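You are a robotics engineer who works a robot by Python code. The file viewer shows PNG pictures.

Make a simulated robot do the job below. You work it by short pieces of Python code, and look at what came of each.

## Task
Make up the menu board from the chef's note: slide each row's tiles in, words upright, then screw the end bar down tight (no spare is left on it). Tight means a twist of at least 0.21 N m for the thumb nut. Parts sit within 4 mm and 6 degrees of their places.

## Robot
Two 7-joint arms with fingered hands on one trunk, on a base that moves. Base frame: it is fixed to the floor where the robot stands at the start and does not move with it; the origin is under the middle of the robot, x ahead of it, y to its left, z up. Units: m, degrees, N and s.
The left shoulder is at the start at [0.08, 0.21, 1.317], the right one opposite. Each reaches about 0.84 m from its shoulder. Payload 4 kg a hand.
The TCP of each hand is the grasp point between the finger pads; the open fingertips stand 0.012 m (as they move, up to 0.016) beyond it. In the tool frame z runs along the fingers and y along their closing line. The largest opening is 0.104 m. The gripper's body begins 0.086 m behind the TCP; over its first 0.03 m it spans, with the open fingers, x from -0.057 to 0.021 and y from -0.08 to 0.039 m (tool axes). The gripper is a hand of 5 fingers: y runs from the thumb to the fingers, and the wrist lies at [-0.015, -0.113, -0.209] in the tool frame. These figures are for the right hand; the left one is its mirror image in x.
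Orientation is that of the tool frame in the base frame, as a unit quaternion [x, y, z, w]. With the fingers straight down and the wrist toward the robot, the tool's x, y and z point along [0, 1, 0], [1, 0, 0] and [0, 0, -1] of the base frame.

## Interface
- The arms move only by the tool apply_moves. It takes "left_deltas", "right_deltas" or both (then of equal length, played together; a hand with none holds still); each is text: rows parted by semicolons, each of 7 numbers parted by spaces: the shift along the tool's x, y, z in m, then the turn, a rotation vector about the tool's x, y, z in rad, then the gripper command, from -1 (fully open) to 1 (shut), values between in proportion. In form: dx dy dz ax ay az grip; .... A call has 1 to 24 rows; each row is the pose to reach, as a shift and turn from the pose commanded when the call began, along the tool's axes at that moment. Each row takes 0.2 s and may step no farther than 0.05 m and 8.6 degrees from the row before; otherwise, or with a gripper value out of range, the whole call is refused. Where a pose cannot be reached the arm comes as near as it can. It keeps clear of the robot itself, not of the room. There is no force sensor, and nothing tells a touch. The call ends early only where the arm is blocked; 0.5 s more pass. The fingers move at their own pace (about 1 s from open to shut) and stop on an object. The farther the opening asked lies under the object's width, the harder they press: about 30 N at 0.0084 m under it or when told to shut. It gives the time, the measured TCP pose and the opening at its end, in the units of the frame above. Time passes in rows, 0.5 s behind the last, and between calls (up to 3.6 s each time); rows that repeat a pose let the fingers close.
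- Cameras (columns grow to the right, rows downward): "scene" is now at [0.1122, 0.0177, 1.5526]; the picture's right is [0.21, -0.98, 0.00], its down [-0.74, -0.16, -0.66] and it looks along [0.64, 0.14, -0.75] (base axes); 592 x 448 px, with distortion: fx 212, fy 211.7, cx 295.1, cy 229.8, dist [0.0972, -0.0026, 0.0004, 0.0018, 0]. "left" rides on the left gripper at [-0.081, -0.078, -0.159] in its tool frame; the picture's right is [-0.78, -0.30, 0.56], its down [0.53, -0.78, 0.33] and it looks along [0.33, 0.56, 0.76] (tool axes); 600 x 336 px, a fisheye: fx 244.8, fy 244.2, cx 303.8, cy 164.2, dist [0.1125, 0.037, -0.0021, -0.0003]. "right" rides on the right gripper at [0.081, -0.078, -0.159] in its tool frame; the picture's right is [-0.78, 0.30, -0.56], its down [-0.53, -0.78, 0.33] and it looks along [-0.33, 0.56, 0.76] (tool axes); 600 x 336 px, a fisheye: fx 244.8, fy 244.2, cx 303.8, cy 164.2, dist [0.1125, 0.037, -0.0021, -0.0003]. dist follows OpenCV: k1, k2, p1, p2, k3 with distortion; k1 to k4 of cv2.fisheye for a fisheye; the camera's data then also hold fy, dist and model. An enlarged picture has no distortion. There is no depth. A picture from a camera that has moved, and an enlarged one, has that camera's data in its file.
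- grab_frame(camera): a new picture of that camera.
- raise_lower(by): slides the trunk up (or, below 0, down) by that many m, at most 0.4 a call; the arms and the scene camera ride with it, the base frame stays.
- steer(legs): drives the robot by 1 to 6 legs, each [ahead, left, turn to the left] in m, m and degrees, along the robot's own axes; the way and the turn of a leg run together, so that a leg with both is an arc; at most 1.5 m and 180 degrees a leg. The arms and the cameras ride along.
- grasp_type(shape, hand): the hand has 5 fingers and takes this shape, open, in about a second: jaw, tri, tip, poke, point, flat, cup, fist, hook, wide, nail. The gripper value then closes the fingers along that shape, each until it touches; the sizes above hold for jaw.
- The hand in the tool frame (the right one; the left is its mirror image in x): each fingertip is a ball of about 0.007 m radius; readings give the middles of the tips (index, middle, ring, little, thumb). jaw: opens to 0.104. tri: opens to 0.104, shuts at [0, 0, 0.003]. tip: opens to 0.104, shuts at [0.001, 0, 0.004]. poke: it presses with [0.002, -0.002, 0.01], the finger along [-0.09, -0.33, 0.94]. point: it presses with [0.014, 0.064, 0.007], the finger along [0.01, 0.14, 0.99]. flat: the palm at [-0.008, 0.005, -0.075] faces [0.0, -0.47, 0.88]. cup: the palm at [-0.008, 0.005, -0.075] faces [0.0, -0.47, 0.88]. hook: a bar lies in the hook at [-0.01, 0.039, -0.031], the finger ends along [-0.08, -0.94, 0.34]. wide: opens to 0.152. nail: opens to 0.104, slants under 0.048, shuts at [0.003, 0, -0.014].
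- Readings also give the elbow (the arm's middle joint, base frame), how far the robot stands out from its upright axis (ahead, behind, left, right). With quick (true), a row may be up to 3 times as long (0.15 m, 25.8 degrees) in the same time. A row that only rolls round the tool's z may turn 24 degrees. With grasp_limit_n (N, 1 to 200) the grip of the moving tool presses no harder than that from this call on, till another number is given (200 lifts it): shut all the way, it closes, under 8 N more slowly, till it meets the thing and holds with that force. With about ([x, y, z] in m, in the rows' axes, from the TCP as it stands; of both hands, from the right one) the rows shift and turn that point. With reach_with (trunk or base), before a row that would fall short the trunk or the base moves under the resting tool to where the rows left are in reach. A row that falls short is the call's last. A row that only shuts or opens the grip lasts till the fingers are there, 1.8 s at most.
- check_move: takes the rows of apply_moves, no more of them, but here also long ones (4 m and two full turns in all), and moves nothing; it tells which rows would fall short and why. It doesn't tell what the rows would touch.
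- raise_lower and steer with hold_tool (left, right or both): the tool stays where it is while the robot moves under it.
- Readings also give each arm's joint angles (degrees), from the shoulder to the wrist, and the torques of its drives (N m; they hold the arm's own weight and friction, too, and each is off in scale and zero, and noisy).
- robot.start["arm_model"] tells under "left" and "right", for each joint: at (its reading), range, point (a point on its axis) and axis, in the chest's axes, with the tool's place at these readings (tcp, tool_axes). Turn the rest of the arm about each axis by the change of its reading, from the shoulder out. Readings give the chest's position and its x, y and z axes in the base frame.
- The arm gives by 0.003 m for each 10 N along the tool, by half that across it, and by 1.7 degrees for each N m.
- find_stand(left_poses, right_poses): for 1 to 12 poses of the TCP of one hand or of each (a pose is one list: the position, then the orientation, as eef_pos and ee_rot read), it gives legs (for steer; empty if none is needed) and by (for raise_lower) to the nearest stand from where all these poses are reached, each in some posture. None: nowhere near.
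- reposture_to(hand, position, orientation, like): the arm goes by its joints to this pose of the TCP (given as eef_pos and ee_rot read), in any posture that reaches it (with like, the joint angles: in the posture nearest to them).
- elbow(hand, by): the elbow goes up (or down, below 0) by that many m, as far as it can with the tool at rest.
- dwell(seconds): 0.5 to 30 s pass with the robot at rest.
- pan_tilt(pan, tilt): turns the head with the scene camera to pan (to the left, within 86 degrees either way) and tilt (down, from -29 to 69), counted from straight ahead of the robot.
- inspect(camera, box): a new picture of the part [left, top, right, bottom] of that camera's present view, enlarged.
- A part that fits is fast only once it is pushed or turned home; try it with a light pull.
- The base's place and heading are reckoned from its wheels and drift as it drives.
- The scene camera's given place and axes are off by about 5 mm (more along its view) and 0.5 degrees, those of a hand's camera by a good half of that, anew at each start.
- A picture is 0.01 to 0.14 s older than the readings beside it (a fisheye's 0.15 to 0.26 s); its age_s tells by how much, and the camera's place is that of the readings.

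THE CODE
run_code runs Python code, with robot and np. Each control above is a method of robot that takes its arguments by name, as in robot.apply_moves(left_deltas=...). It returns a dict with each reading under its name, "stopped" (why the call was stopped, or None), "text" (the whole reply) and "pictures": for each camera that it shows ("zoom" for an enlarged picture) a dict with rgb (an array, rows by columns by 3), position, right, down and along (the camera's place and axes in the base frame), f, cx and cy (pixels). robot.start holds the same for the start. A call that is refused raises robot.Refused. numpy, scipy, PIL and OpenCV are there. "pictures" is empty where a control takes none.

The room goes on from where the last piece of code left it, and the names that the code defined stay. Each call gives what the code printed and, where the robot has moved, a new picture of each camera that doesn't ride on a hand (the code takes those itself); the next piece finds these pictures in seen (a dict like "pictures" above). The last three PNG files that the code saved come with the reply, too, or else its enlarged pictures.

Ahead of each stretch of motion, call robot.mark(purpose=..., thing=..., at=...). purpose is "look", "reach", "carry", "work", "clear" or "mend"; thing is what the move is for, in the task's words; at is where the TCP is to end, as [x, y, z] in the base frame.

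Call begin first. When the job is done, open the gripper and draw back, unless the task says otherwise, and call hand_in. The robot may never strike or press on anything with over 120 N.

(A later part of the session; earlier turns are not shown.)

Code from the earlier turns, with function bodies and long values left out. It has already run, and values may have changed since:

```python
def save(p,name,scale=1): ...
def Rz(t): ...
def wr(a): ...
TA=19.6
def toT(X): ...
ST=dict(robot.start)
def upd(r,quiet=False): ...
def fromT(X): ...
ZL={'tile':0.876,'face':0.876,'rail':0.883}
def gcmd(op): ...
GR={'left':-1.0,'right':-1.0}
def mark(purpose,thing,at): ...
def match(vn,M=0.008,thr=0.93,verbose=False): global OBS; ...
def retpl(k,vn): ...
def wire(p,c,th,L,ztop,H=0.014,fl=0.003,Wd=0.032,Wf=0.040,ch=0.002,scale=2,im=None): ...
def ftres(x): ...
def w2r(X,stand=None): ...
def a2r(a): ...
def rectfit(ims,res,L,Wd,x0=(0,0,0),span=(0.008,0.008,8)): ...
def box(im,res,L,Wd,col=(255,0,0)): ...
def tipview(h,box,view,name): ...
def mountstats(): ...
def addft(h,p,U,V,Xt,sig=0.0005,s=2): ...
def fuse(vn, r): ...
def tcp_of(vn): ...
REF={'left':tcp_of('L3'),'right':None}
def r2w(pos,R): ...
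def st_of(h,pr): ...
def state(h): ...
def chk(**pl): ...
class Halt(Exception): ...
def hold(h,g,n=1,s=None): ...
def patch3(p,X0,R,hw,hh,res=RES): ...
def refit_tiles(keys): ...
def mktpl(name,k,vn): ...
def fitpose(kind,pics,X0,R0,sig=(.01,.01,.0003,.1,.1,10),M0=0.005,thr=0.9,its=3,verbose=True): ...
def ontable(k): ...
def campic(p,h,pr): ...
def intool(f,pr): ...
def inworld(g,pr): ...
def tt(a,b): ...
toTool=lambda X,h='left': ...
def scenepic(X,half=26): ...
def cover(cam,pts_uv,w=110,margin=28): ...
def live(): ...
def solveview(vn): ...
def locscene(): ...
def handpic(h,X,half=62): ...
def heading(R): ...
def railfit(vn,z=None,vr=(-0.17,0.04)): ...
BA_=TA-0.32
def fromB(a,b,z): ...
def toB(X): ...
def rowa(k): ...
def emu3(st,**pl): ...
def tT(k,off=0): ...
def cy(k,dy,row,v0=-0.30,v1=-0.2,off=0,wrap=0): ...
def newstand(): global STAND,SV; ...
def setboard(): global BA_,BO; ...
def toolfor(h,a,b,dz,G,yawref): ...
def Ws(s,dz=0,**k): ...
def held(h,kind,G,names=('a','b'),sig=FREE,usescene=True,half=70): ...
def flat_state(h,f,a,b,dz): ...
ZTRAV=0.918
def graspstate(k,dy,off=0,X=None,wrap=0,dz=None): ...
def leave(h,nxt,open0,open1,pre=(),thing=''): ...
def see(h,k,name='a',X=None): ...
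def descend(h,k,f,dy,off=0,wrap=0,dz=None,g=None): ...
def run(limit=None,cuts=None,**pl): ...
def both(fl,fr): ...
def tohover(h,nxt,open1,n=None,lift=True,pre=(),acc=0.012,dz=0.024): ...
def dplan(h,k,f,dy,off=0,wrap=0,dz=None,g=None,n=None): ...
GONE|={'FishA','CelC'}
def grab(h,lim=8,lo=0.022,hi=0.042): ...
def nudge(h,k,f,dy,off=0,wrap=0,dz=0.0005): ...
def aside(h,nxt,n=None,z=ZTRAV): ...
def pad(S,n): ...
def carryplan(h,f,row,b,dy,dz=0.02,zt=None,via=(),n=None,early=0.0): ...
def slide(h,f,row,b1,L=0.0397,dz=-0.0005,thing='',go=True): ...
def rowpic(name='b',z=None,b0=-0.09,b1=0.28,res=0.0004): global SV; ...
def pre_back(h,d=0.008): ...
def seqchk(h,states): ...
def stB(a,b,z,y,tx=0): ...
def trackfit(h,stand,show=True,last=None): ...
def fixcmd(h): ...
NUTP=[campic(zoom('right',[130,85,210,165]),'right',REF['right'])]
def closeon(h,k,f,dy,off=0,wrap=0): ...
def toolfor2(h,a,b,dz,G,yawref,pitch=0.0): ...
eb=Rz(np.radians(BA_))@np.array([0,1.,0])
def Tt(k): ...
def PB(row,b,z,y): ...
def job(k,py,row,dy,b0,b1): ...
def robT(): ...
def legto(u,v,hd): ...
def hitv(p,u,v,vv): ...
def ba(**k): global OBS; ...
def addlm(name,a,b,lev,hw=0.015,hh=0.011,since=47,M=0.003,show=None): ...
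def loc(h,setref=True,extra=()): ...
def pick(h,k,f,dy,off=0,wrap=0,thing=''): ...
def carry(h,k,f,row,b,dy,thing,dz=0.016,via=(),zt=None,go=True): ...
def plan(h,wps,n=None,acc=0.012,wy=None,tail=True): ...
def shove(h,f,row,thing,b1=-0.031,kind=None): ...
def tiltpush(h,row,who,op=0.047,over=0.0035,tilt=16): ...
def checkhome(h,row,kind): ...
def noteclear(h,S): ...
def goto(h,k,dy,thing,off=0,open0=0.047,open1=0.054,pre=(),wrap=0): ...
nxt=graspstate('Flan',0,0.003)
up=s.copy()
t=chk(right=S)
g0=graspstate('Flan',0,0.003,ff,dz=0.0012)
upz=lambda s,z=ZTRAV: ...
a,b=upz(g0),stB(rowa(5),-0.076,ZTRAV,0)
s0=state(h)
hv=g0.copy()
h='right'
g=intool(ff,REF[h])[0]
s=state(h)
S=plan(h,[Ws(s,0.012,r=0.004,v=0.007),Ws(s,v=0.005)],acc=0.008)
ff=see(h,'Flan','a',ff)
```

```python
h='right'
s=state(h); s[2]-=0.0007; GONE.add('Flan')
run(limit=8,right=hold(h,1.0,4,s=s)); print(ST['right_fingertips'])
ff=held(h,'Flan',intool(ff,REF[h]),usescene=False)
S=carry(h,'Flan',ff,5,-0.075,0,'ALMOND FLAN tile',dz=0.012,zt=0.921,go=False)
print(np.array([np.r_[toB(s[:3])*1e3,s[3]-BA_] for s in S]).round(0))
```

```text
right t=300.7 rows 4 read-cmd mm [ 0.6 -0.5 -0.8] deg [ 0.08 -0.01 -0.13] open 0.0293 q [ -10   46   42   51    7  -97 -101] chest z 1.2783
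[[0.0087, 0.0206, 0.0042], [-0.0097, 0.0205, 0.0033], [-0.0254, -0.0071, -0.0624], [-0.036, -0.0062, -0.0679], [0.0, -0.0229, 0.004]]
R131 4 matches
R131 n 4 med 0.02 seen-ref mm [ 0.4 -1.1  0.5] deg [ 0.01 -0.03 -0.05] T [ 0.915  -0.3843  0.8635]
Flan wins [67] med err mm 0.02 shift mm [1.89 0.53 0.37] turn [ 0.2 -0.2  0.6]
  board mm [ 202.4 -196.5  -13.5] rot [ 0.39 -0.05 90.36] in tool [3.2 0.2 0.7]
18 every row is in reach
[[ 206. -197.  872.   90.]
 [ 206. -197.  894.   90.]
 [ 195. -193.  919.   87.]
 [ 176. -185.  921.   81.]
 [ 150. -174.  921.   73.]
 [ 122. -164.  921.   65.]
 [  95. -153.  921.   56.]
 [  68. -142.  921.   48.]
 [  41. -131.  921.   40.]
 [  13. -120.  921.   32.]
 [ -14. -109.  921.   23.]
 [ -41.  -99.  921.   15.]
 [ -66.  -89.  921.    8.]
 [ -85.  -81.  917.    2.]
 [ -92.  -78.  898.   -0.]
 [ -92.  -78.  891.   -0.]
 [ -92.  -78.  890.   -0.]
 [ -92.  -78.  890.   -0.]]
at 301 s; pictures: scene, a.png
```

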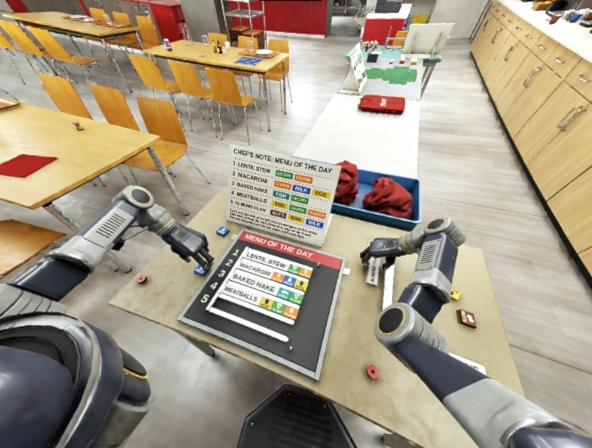

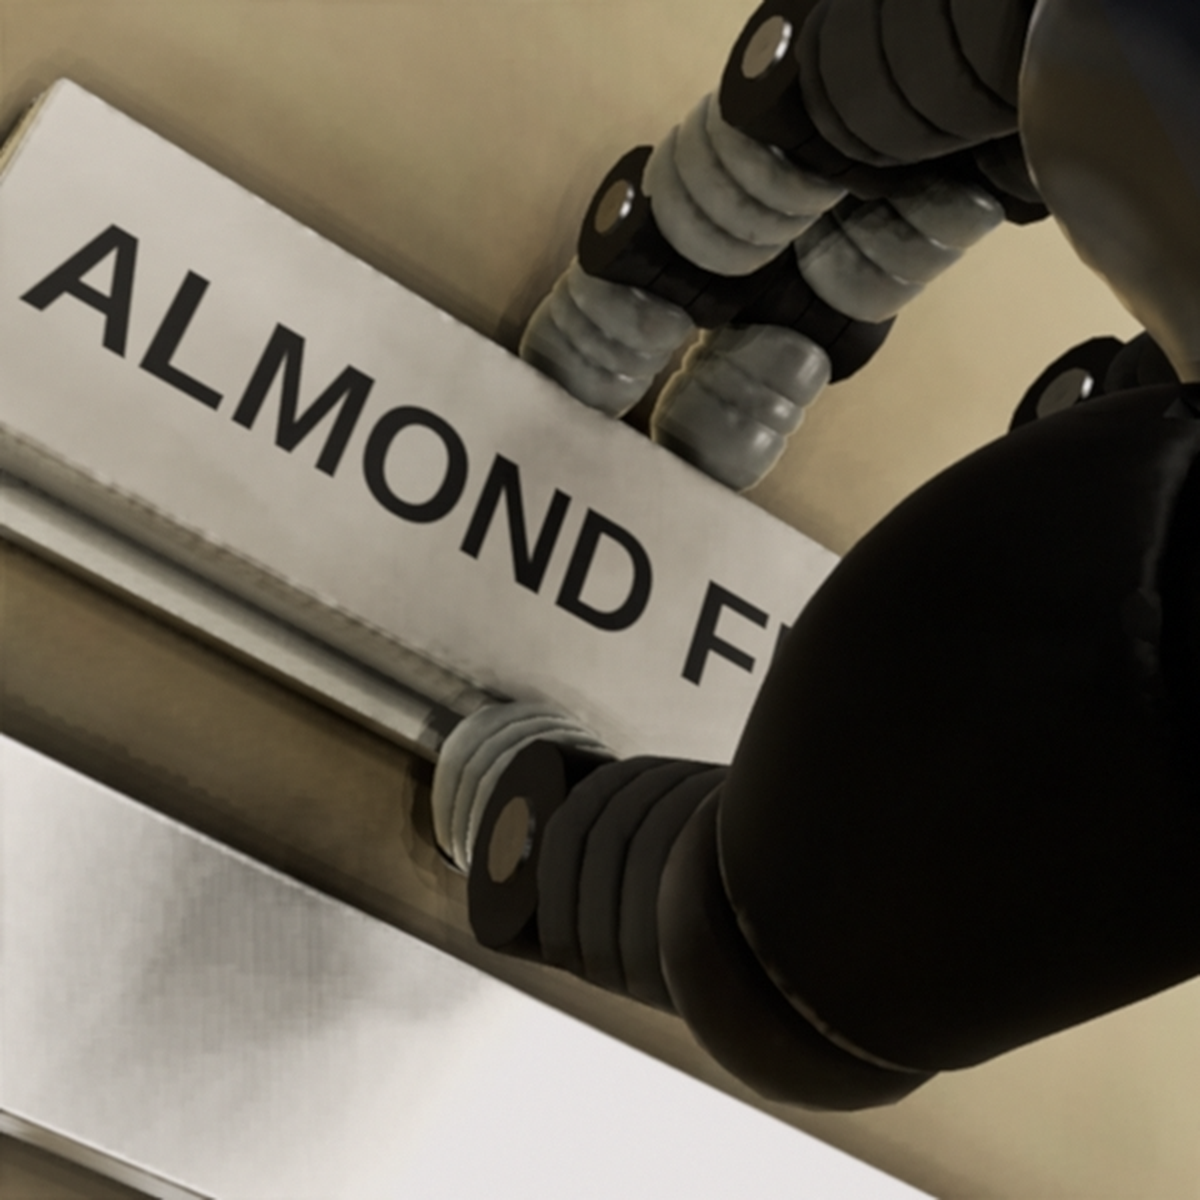

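```python
ff=carry('right','Flan',ff,5,-0.075,0,'ALMOND FLAN tile',dz=0.012,zt=0.921)
```

```text
18 every row is in reach
right t=304.5 rows 18 read-cmd mm [-0.3  0.6 -2.6] deg [ 0.39 -0.05 -0.09] open 0.0285 q [-94  -6  24 115 -34 -98  70] chest z 1.278
R132 9 matches
R132 n 9 med 0.06 seen-ref mm [-0.7  0.6 -0.7] deg [ 0.35 -0.13 -0.1 ] T [ 0.6172 -0.2635  0.8888]
Flan wins [68] med err mm 0.02 shift mm [ 0.24  0.25 -0.12] turn [0.79 0.62 0.39]
  board mm [-92.3 -74.   11.2] rot [0.69 0.49 0.74] in tool [3.4 0.4 1.3]
0.0285
at 305 s; pictures: scene, a.png, b.png
```

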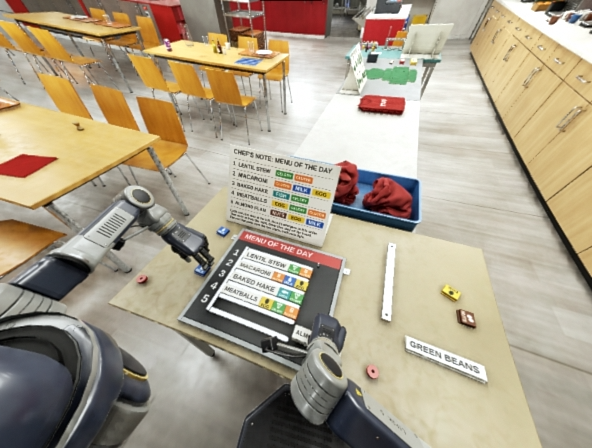

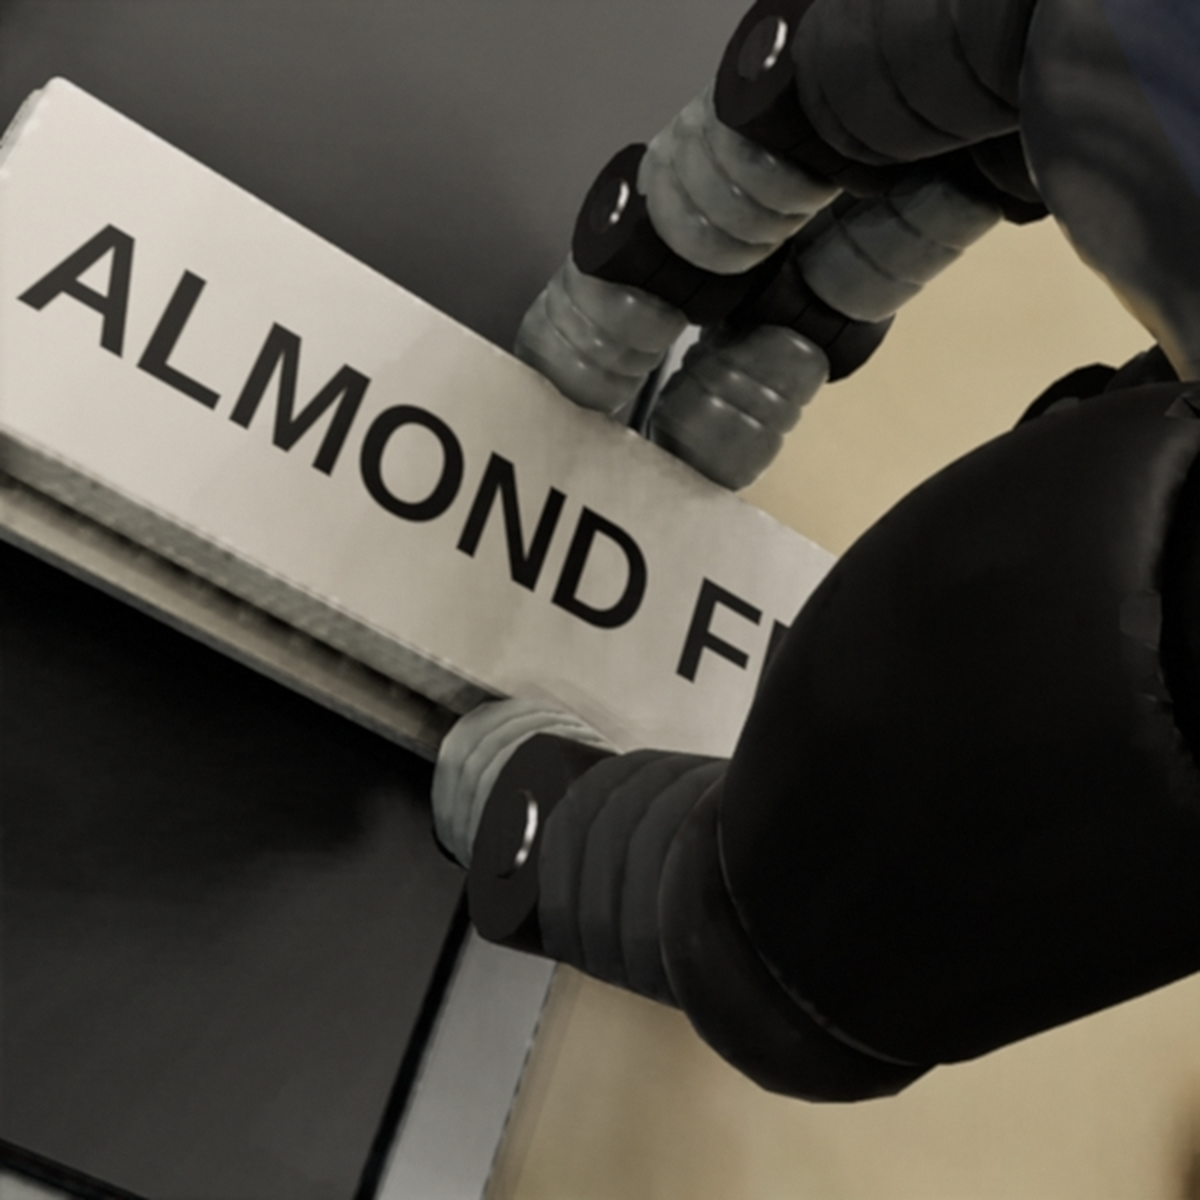

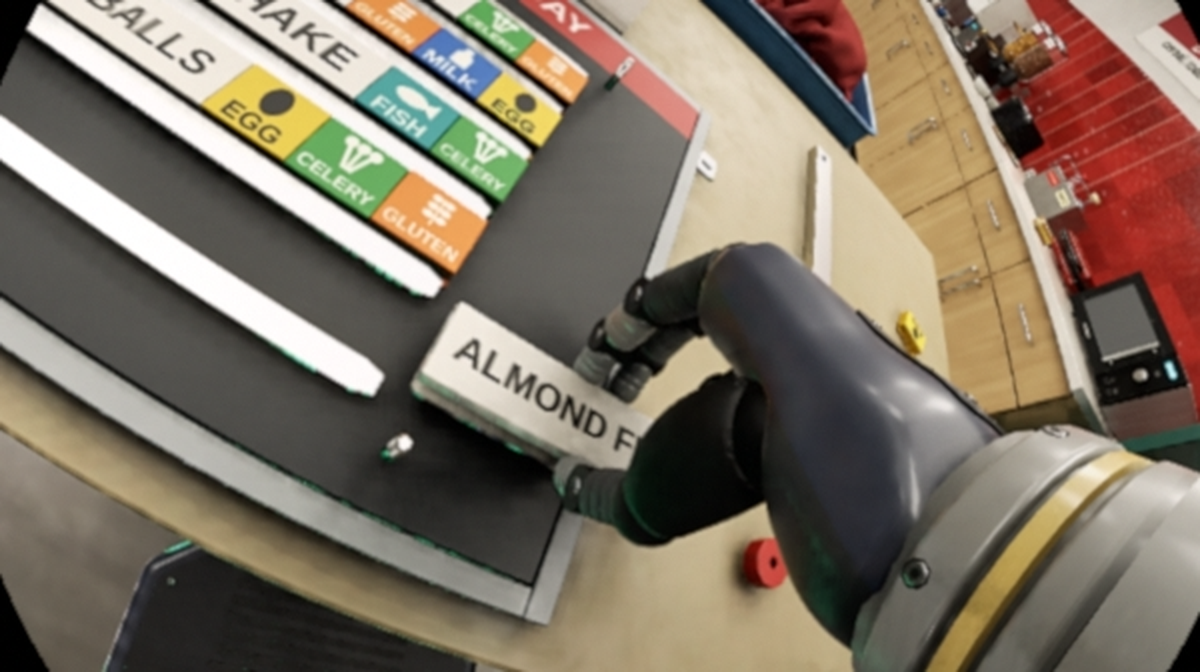

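```python
h='right'; print(toT(ST['right_elbow']))
G=intool(ff,REF[h]); s1=toolfor2(h,rowa(5),-0.069,0.0013,G,BA_,1.7); print(s1-state(h))
S=plan(h,[Ws(s1,0.003,r=0.002,v=0.006),Ws(s1,v=0.003)],acc=0.008); t=chk(right=S); print(len(S),t); assert 'every' in t
mark('carry','ALMOND FLAN tile',S[-1][:3]); run(right=S)
ff=held(h,'Flan',G,usescene=False,names=None); print(ST['right_opening'],ST['right_joint torques'],ST['right_fingertips'][4])
tip=ff[0]+ff[1][:,1]*0.0647; print('tip',(toB(tip)*1e3).round(1))
ph=handpic('right',fromB(rowa(5),-0.003,0.87),45); save(ph,'a.png',2)
```

```text
[ 0.4399 -0.5494  0.9819]
[-0.0015  0.0048 -0.0098 -0.7311 -0.5188 -2.3853  0.    ]
6 every row is in reach
right t=306.0 rows 6 read-cmd mm [ 1.   0.3 -0.3] deg [-0.21 -0.03  0.16] open 0.0285 q [-94  -4  24 111 -36 -99  70] chest z 1.278
R133 6 matches
R133 n 6 med 0.05 seen-ref mm [-0.3 -0.4  0.3] deg [-0.25 -0.03  0.08] T [ 0.617  -0.2587  0.8794]
Flan wins [68] med err mm 0.02 shift mm [-0.01 -0.02  0.05] turn [ 0.37 -0.01 -0.02]
  board mm [-92.5 -69.3   1.7] rot [-1.25 -0.05 -0.26] in tool [3.4 0.4 1.2]
0.0285 [0.76, 4.51, 1.06, 4.36, -0.84, 0.23, -0.01] [0.0003, -0.0224, 0.003]
tip [-92.2  -4.6 876.6]
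at 306 s; pictures: scene, a.png
```

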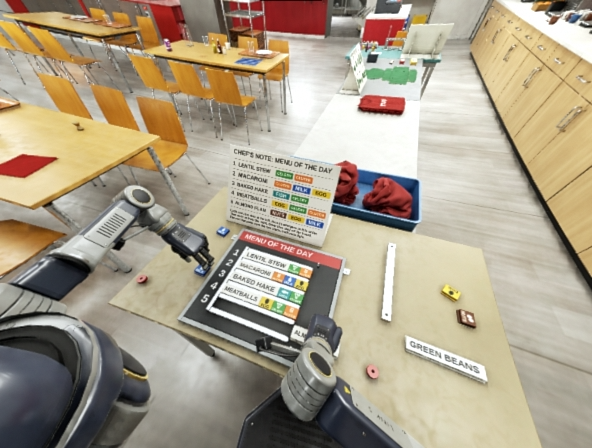

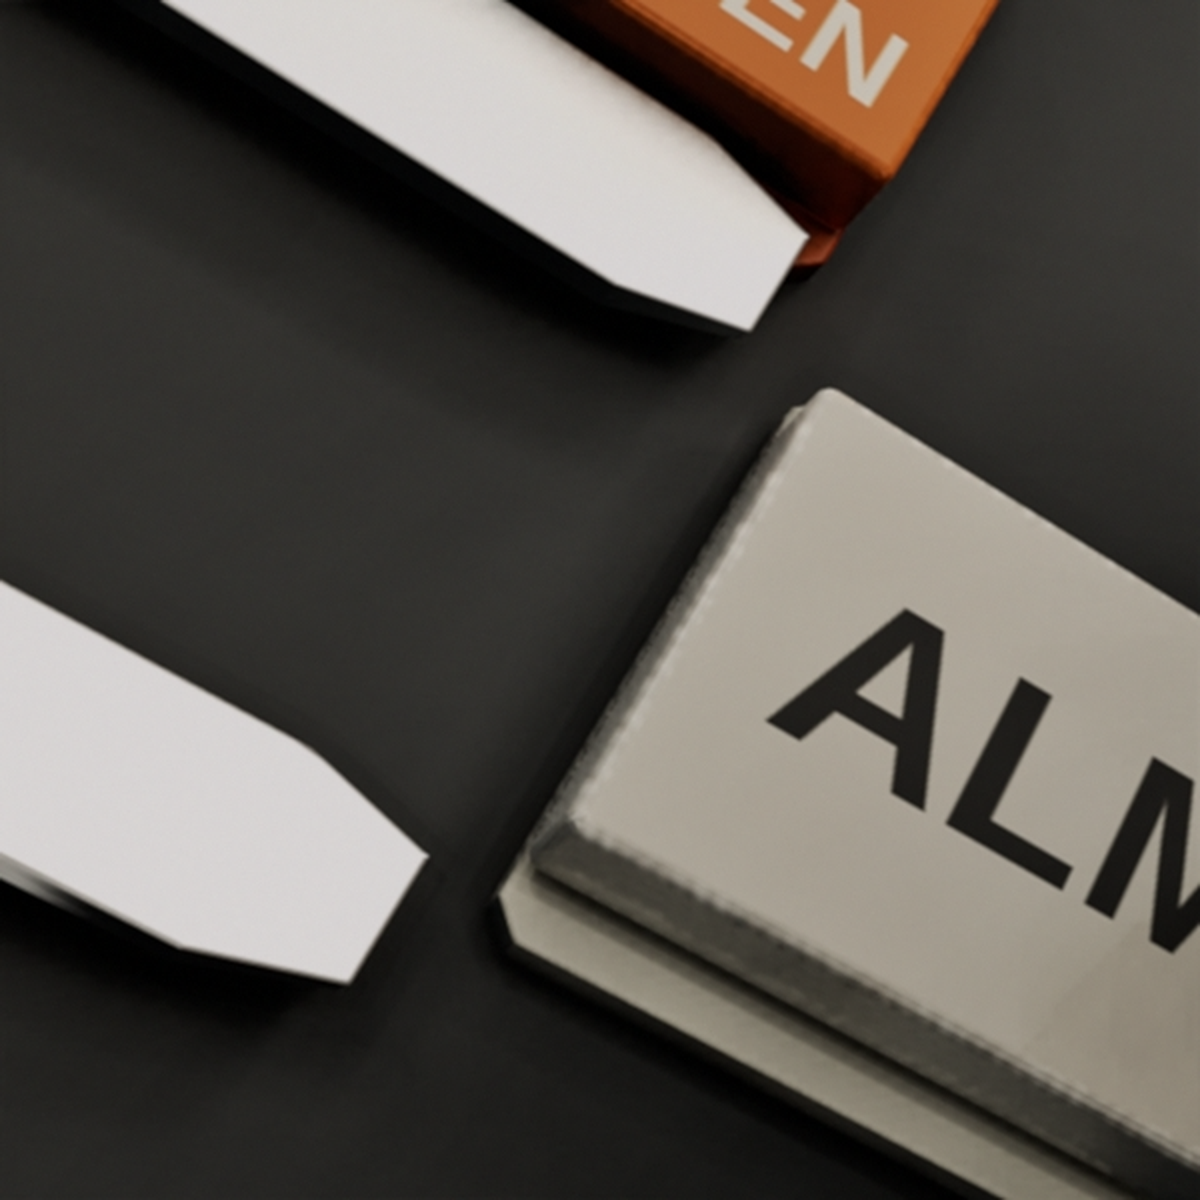

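```python
h='right'
G=intool(ff,REF[h]); s0=state(h); s0[2]-=0.0003
def sh(db,dz=0,dp=0): s=s0.copy(); s[:3]+=eb*db; s[2]+=dz; s[5]+=dp; return s
S=np.array([sh(0.002),sh(0.007),sh(0.013),sh(0.02,-0.0002,0.2),sh(0.028,-0.0005,0.5),sh(0.035,-0.0007,0.8),sh(0.038,-0.0007,0.8),sh(0.0383,-0.0007,0.8)])
t=chk(right=S); assert 'every' in t,t
mark('work','ALMOND FLAN tile',S[-1][:3]); run(right=S)
ff=held(h,'Flan',G,usescene=False); print(ST['right_opening'],ST['right_joint torques'],toB(REF[h][0]))
```

```text
right t=307.9 rows 8 read-cmd mm [ 2.7  2.  -0.1] deg [-0.12  0.03  0.1 ] open 0.0285 q [-93   3  24 105 -38 -98  69] chest z 1.278
R134 8 matches
R134 n 8 med 0.05 seen-ref mm [ 0.1 -0.6 -0.7] deg [-0.1   0.06 -0.  ] T [ 0.6171 -0.221   0.8777]
Flan wins [68] med err mm 0.02 shift mm [-0.01 -0.06  0.09] turn [ 0.65 -0.04 -0.06]
  board mm [-92.6 -31.6   0.1] rot [ 0.2  -0.04 -0.41] in tool [3.3 0.4 1.2]
0.0285 [0.8, 5.99, 0.76, 4.47, -0.8, 0.3, -0.01] [-0.0931 -0.0349  0.8777]
at 308 s; pictures: scene, a.png
```

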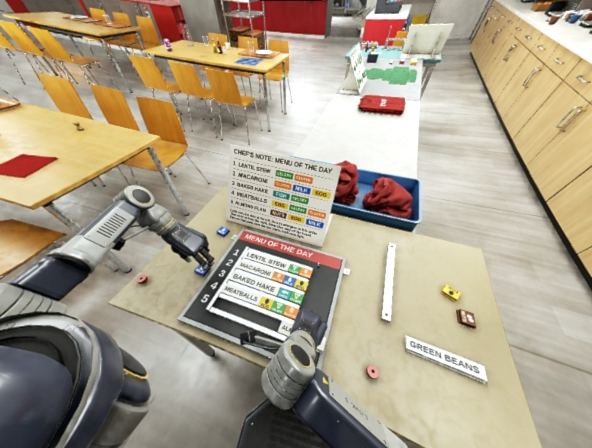

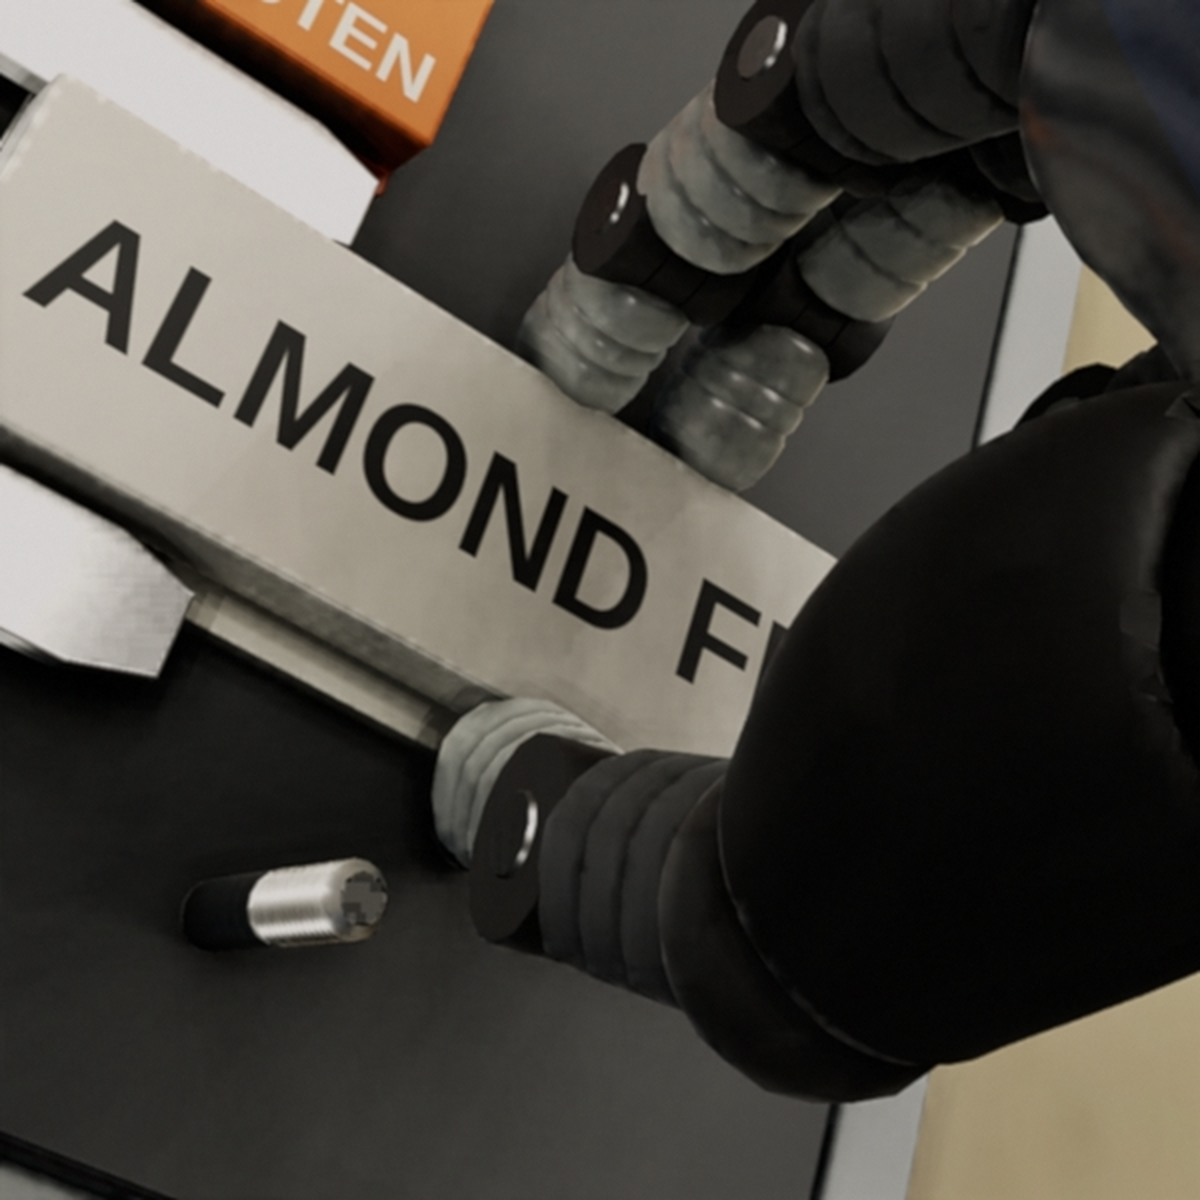

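```python
h='right'
STUDP={'near':[handpic(h,fromB(-0.132,-0.015,0.882),30)]}
def lerp(a,b,n): return [a+(b-a)*k for k in np.linspace(0,1,n+1)[1:]]
gN=graspstate('Nuts',90); gE=graspstate('EggC',-90); gE2=graspstate('EggC',90,wrap=-360); print(gN[3]-TA,gE[3]-TA,gE2[3]-TA)
s0=upz(state(h))
pN=[s0,upz(gN),gN,upz(gN),stB(rowa(5),-0.136,ZTRAV,90),stB(rowa(5),-0.136,0.879,90),stB(rowa(5),0.018,0.877,90),stB(rowa(5),0.018,ZTRAV,90)]
print(seqchk(h,pN))
print(seqchk(h,pN+[upz(gE),gE,upz(gE)]+lerp(upz(gE),stB(rowa(5),-0.05,ZTRAV,-90),4)+[stB(rowa(5),-0.05,0.879,-90),stB(rowa(5),0.018,0.877,-90),stB(rowa(5),0.018,ZTRAV,-90)]))
```

```text
-0.27627143287438827 65.01889176220095 -114.98110823779902
every row is in reach
every row is in reach
at 308 s; pictures: scene, 2119_zoom.png
```

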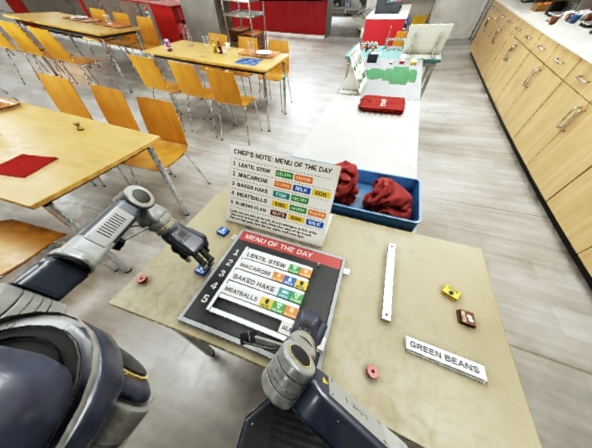

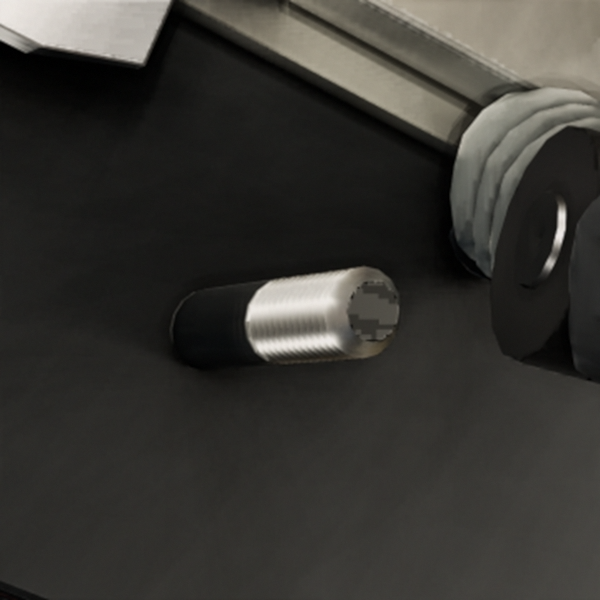

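```python
h='right'
REF[h]=(REF[h][0],fixcmd(h)[1])
o=hold(h,gcmd(0.040)); g=GR[h]; GR[h]=gcmd(0.040); s=state(h); up=s.copy(); up[2]=ZTRAV; up[4:6]=0; hv=upz(gN)
S=np.vstack([o,plan(h,[Ws(up,r=0.02,v=0.03),Ws(hv,r=0.03),Ws(gN,0.036)])]); GR[h]=g
t=chk(right=S); print(len(S),t); assert 'every' in t
mark('reach','NUTS tile',gN[:3]); run(right=S)
r=upd(robot.grasp_type(shape='tip',hand='right')); GR['right']=-1.0
fn=see(h,'Nuts'); save(robot.grab_frame(camera=h)['pictures'][h],'b.png',2)
```

```text
20 every row is in reach
right t=313.0 rows 20 read-cmd mm [ 0.1  1.4 -0.1] deg [-0.18  0.19 -0.13] open 0.0393 q [-85 -32 101  98  33 -66  -1] chest z 1.2795
R135 4 matches
R135 n 4 med 0.07 seen-ref mm [-1.5  1.1 -0.3] deg [-0.34  0.18 -0.09] T [ 0.836  -0.6388  0.8984]
Nuts wins [40] med err mm 0.06 shift mm [ 0.14 -0.18 -0.31] turn [-0.02  0.01  0.05]
  in tool [-1.6  1.  36.4]
at 315 s; pictures: scene, a.png, b.png
```

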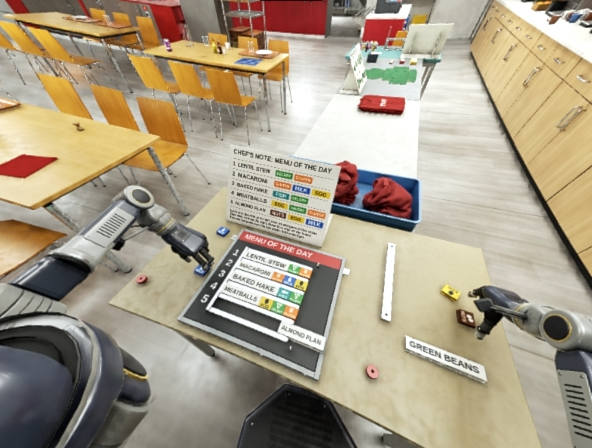

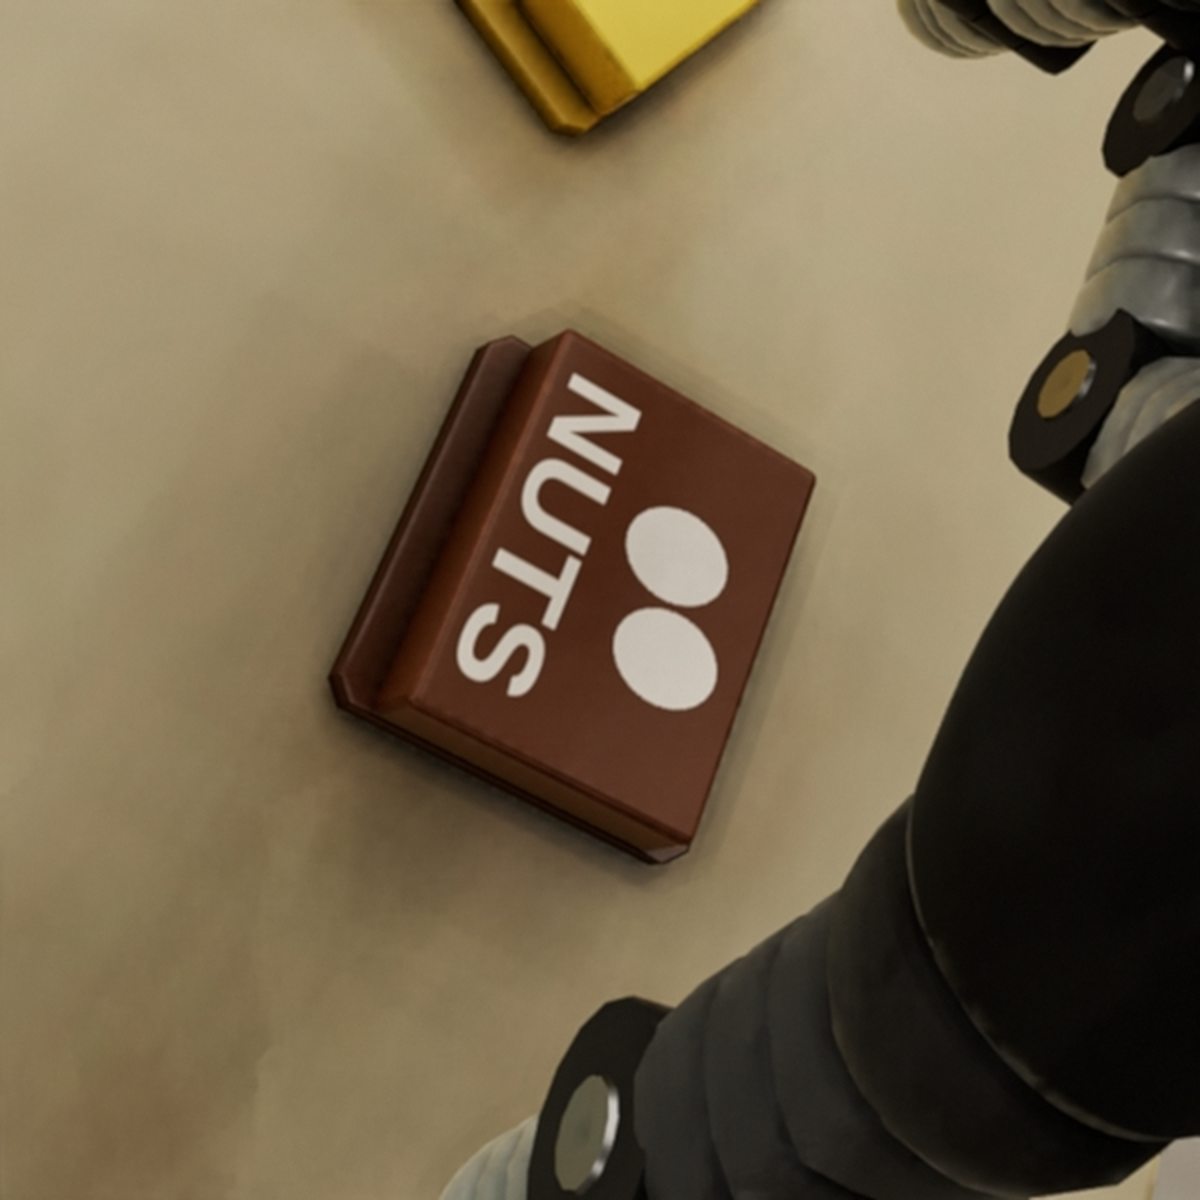

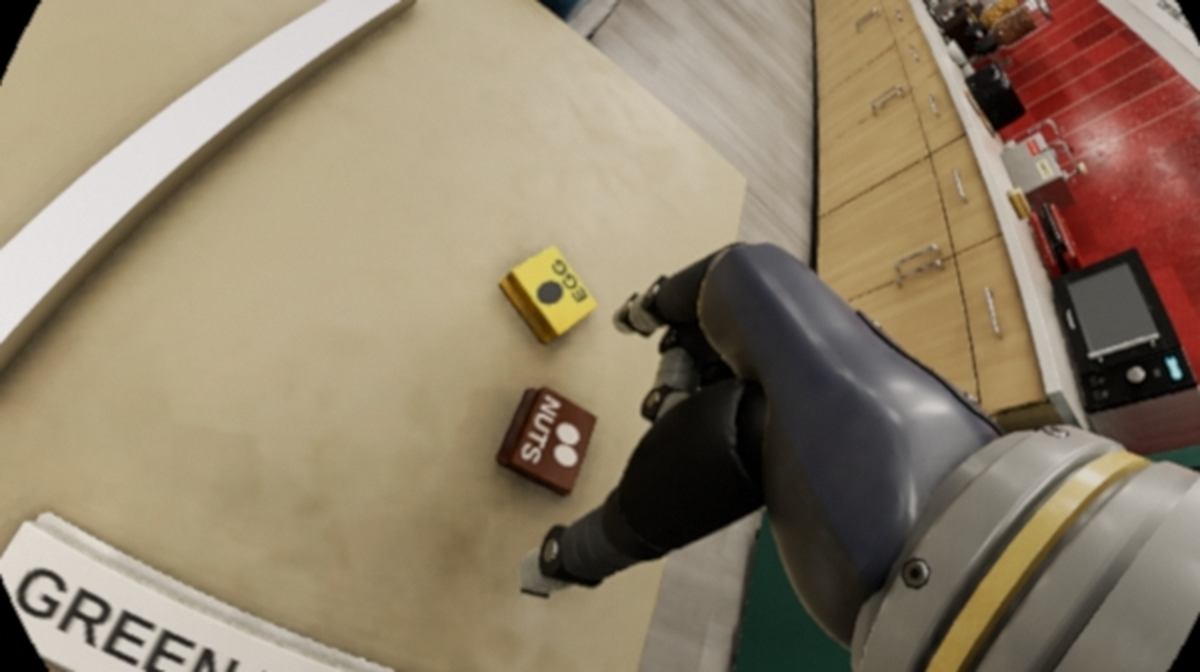

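```python
h='right'; print(toT(ST['right_elbow']))
_dplan=dplan
def dplan(h,k,f,dy,off=0,wrap=0,dz=None,g=None,n=None):
    s=graspstate(k,dy,off,f,wrap,dz); s[2]+=(f[0][2]-ZL['tile'])*0.7
    S=plan(h,[Ws(s,0.014,r=0.006,v=0.008),Ws(s,v=0.007)],n,acc=0.006); S[:,6]=gcmd(0.052); return S
fn=pick(h,'Nuts',fn,90,thing='NUTS tile'); dplan=_dplan
S=carry(h,'Nuts',fn,5,-0.137,90,'NUTS tile',go=False)
idx=np.linspace(0,len(S)-1,18).round().astype(int); print(seqchk(h,list(S[idx])+pN[5:]))
```

```text
[ 0.4267 -0.6531  1.0224]
right t=319.2 rows 8 read-cmd mm [ 1.6  1.2 -0.7] deg [ 0.11 -0.16 -0.03] open 0.051 q [-84 -29  99  94  32 -60  -6] chest z 1.2797
R136 2 matches
R136 n 2 med 0.07 seen-ref mm [1.4 0.5 0.2] deg [ 0.08 -0.12  0.03] T [ 0.8384 -0.6405  0.8633]
Nuts wins [40] med err mm 0.07 shift mm [ 0.07 -1.37 -0.43] turn [-0.02  0.03 -0.09]
  in tool [-0.1 -1.4  1.5]
right t=321.3 rows 4 read-cmd mm [ 1.6  1.3 -0.6] deg [ 0.11 -0.16 -0.03] open 0.0365 q [-84 -29  99  94  32 -60  -5] chest z 1.2797
[0.0005, 0.0243, 0.004] [-0.0003, -0.0253, 0.0027]
R137 1 matches
R137 n 1 med 0.01 seen-ref mm [ 1.4  1.1 -0.8] deg [ 0.04 -0.13  0.06] T [ 0.8386 -0.6399  0.8623]
Nuts wins [40] med err mm 0.07 shift mm [0.41 1.95 0.79] turn [-0.65  0.66 -0.36]
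  board mm [ 129.4 -453.8  -14. ] rot [  0.01   1.1  -90.39] in tool [-0.5  0.6  0.7]
18 every row is in reach
every row is in reach
at 321 s; pictures: scene, a.png
```

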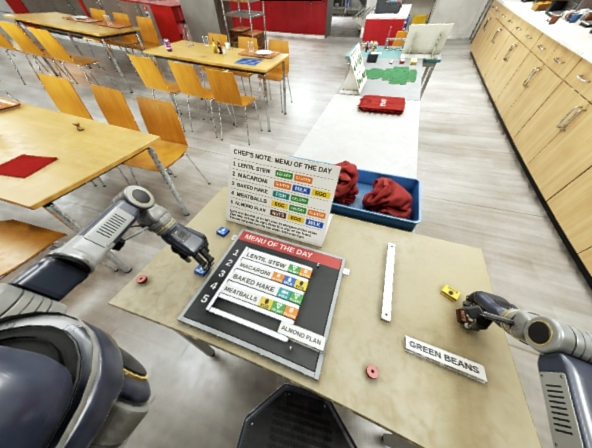

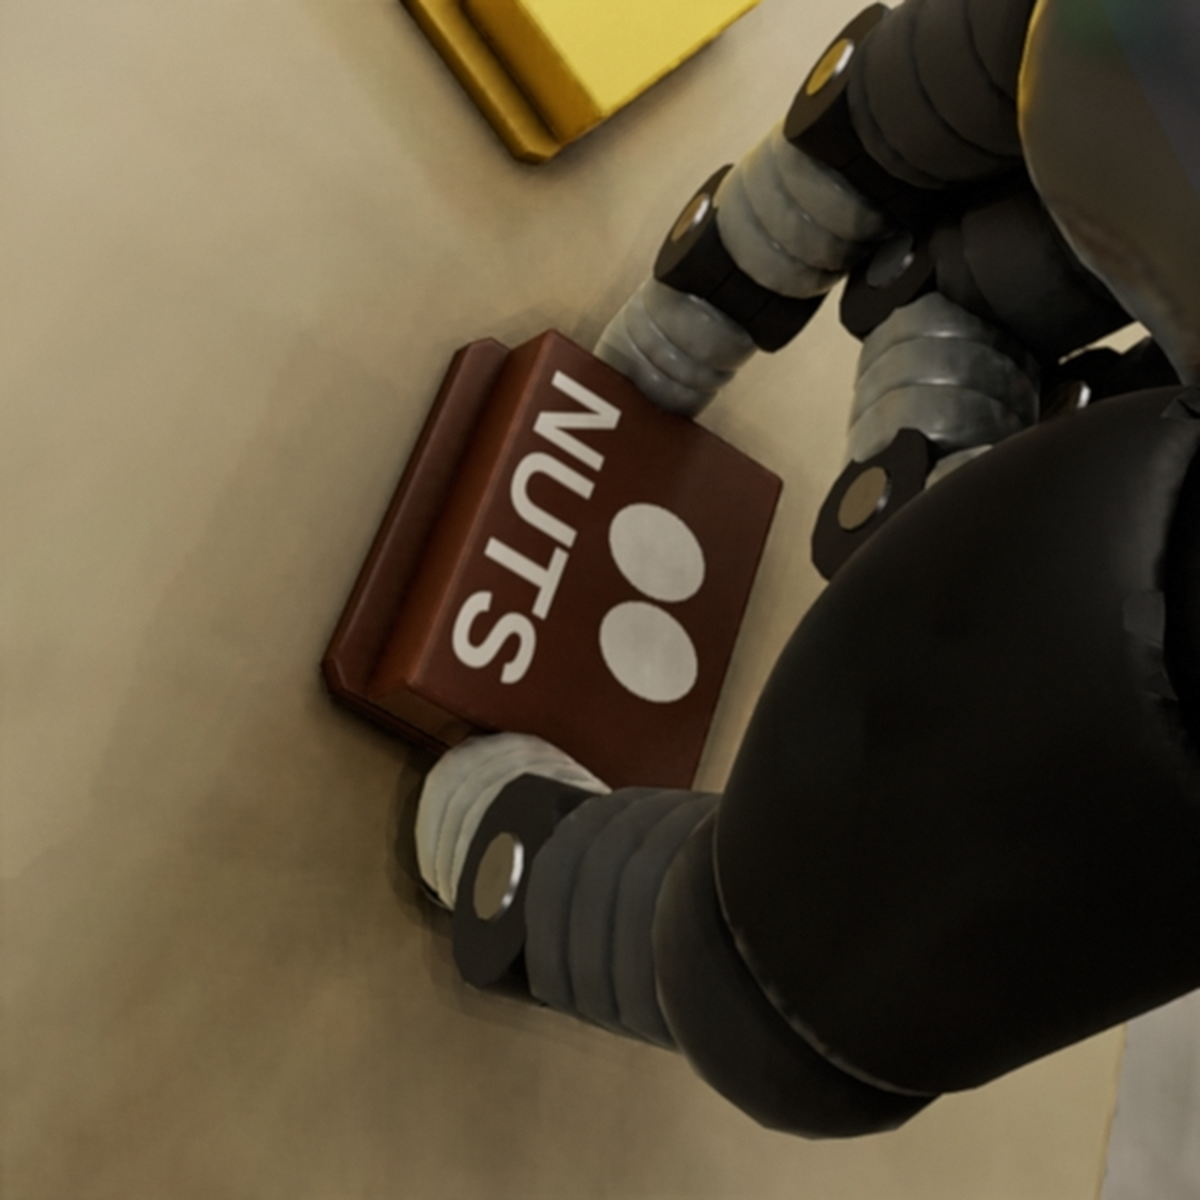

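```python
fn=carry('right','Nuts',fn,5,-0.137,90,'NUTS tile'); print(toT(ST['right_elbow']))
```

```text
18 every row is in reach
right t=325.1 rows 18 read-cmd mm [ 2.5  0.7 -0.6] deg [0.19 0.04 0.36] open 0.0364 q [-84 -29  56 120  51 -75 -46] chest z 1.279
R138 13 matches
R138 n 13 med 0.08 seen-ref mm [ 1.2 -1.2  1.5] deg [0.16 0.03 0.31] T [ 0.6178 -0.3253  0.8951]
Nuts wins [40] med err mm 0.06 shift mm [-0.09 -0.08  0.55] turn [ 0.08  0.28 -0.24]
  board mm [ -91.4 -138.6   18.1] rot [ 0.04  0.59 -0.08] in tool [-0.4  0.5  0.7]
0.0364
[ 0.4296 -0.6498  1.0226]
at 325 s; pictures: scene, a.png, b.png
```

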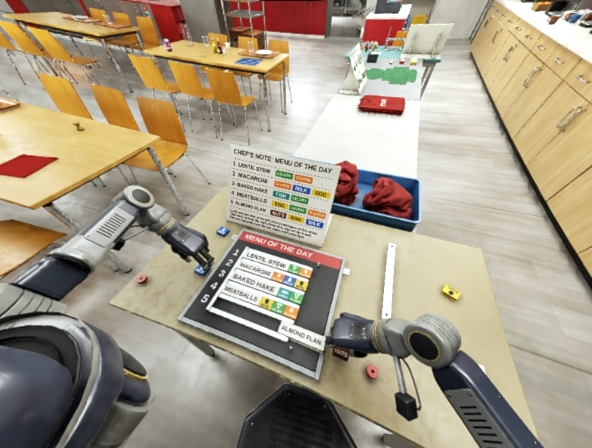

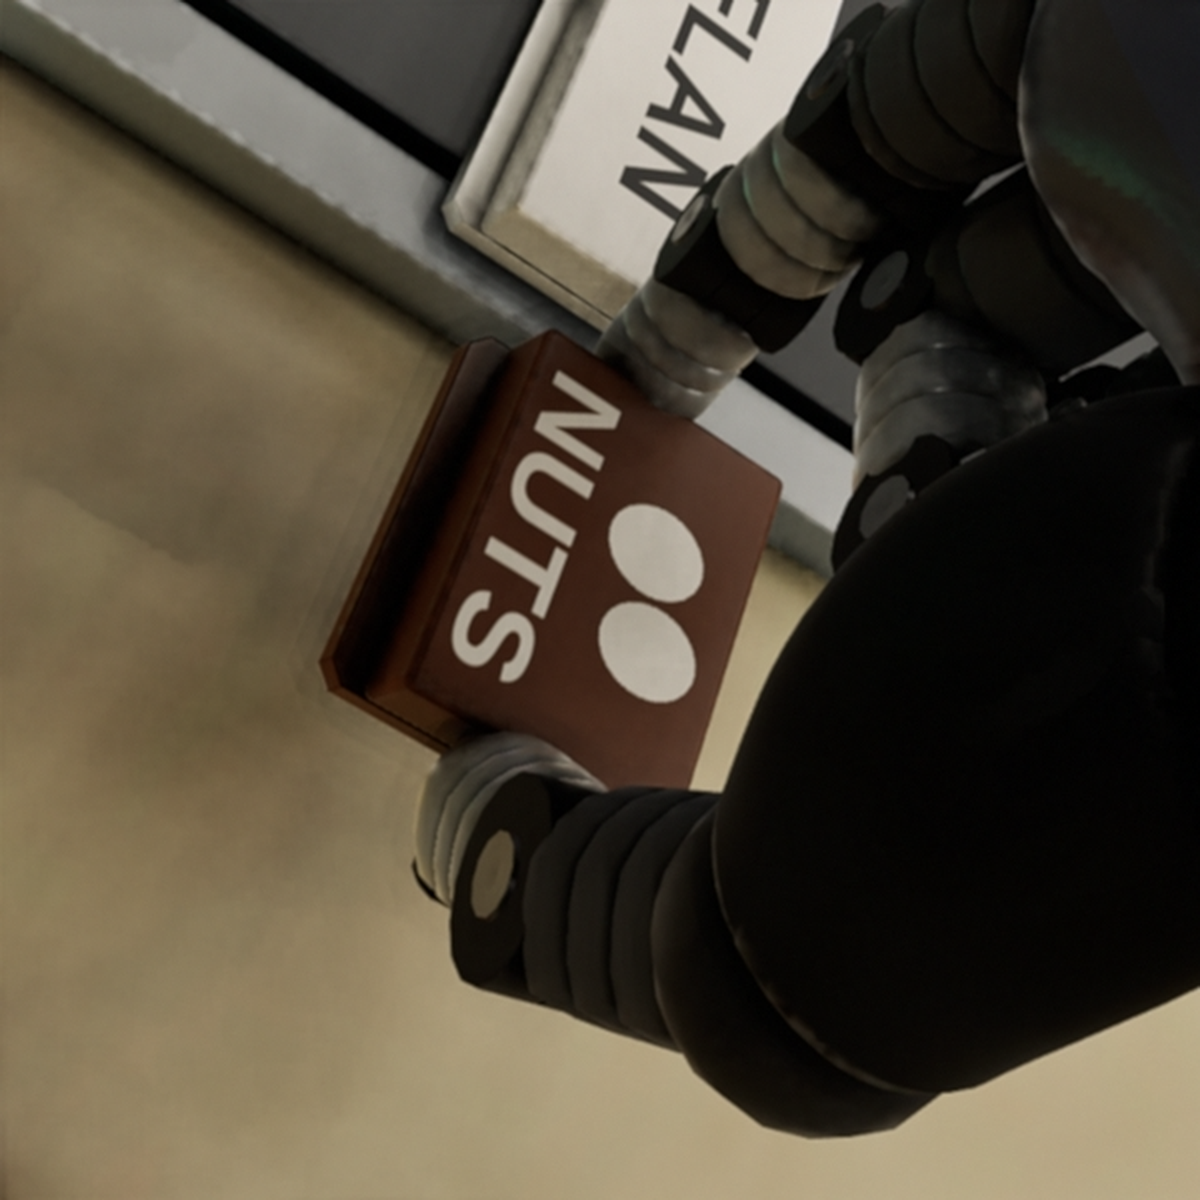

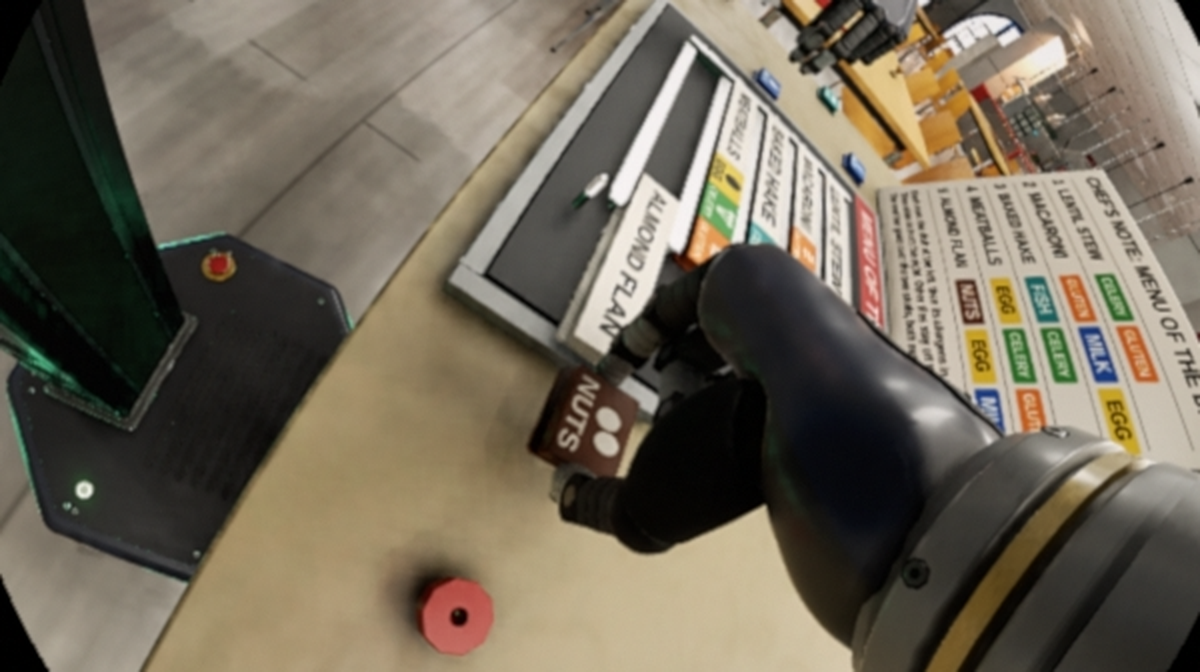

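```python
h='right'
NUTP.append(handpic(h,fromT([0.606,-0.406,0.865]),28))
fn=shove(h,fn,5,'NUTS tile',kind='Nuts')
STUDP['near'].append(handpic(h,fromB(-0.132,-0.015,0.882),30))
d=toB(fn[0]); assert abs(d[0]-rowa(5))<0.004 and abs(wr(heading(fn[1])-BA_))<4
G=slide(h,fn,5,0.018,dz=-0.0002,thing='NUTS tile')
fn=held(h,'Nuts',G,usescene=False); print(ST['right_opening'],ST['right_joint torques'])
STUDP['near'].append(handpic(h,fromB(-0.132,-0.015,0.882),30))
pE=[upz(gE),gE,upz(gE)]+lerp(upz(gE),stB(rowa(5),-0.05,ZTRAV,-90),8)+[stB(rowa(5),-0.05,0.879,-90),stB(rowa(5),0.018,0.877,-90),stB(rowa(5),0.018,ZTRAV,-90)]
print(seqchk(h,[upz(state(h))]+lerp(upz(state(h)),upz(gE),5)+pE))
```

```text
12 every row is in reach
right t=327.7 rows 12 read-cmd mm [ 1.1  1.3 -0.2] deg [ 0.07 -0.02 -0.43] open 0.0358 q [-90  -5  54 110  30 -79 -44] chest z 1.2788
R139 7 matches
R139 n 7 med 0.07 seen-ref mm [ 1.1 -1.1 -0.9] deg [-0.04 -0.07 -0.29] T [ 0.6184 -0.219   0.8781]
Nuts wins [40] med err mm 0.06 shift mm [ 0.28 -0.01 -0.01] turn [-0.1  -0.18  0.7 ]
  board mm [-91.1 -32.4   1.1] rot [0.02 0.13 0.65] in tool [-0.7  0.5  0.7]
8 every row is in reach
right t=329.4 rows 8 read-cmd mm [-0.6  2.2 -0. ] deg [ 0.18  0.16 -0.12] open 0.0363 q [-89   6  52 103  21 -79 -45] chest z 1.2794
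R140 3 matches
R140 n 3 med 0.10 seen-ref mm [-0.1  0.2 -0.2] deg [0.25 0.17 0.07] T [ 0.6176 -0.1685  0.8766]
Nuts wins [40] med err mm 0.06 shift mm [-0.53 -0.22  0.12] turn [-0.13  0.05 -0.03]
  board mm [-92.6  18.   -0.3] rot [-0.28  0.25  0.22] in tool [-0.2  0.3  0.6]
0.0363 [1.17, 6.16, 0.72, 4.39, 0.35, 1.19, -0.04]
every row is in reach
at 329 s; pictures: scene, a.png
```

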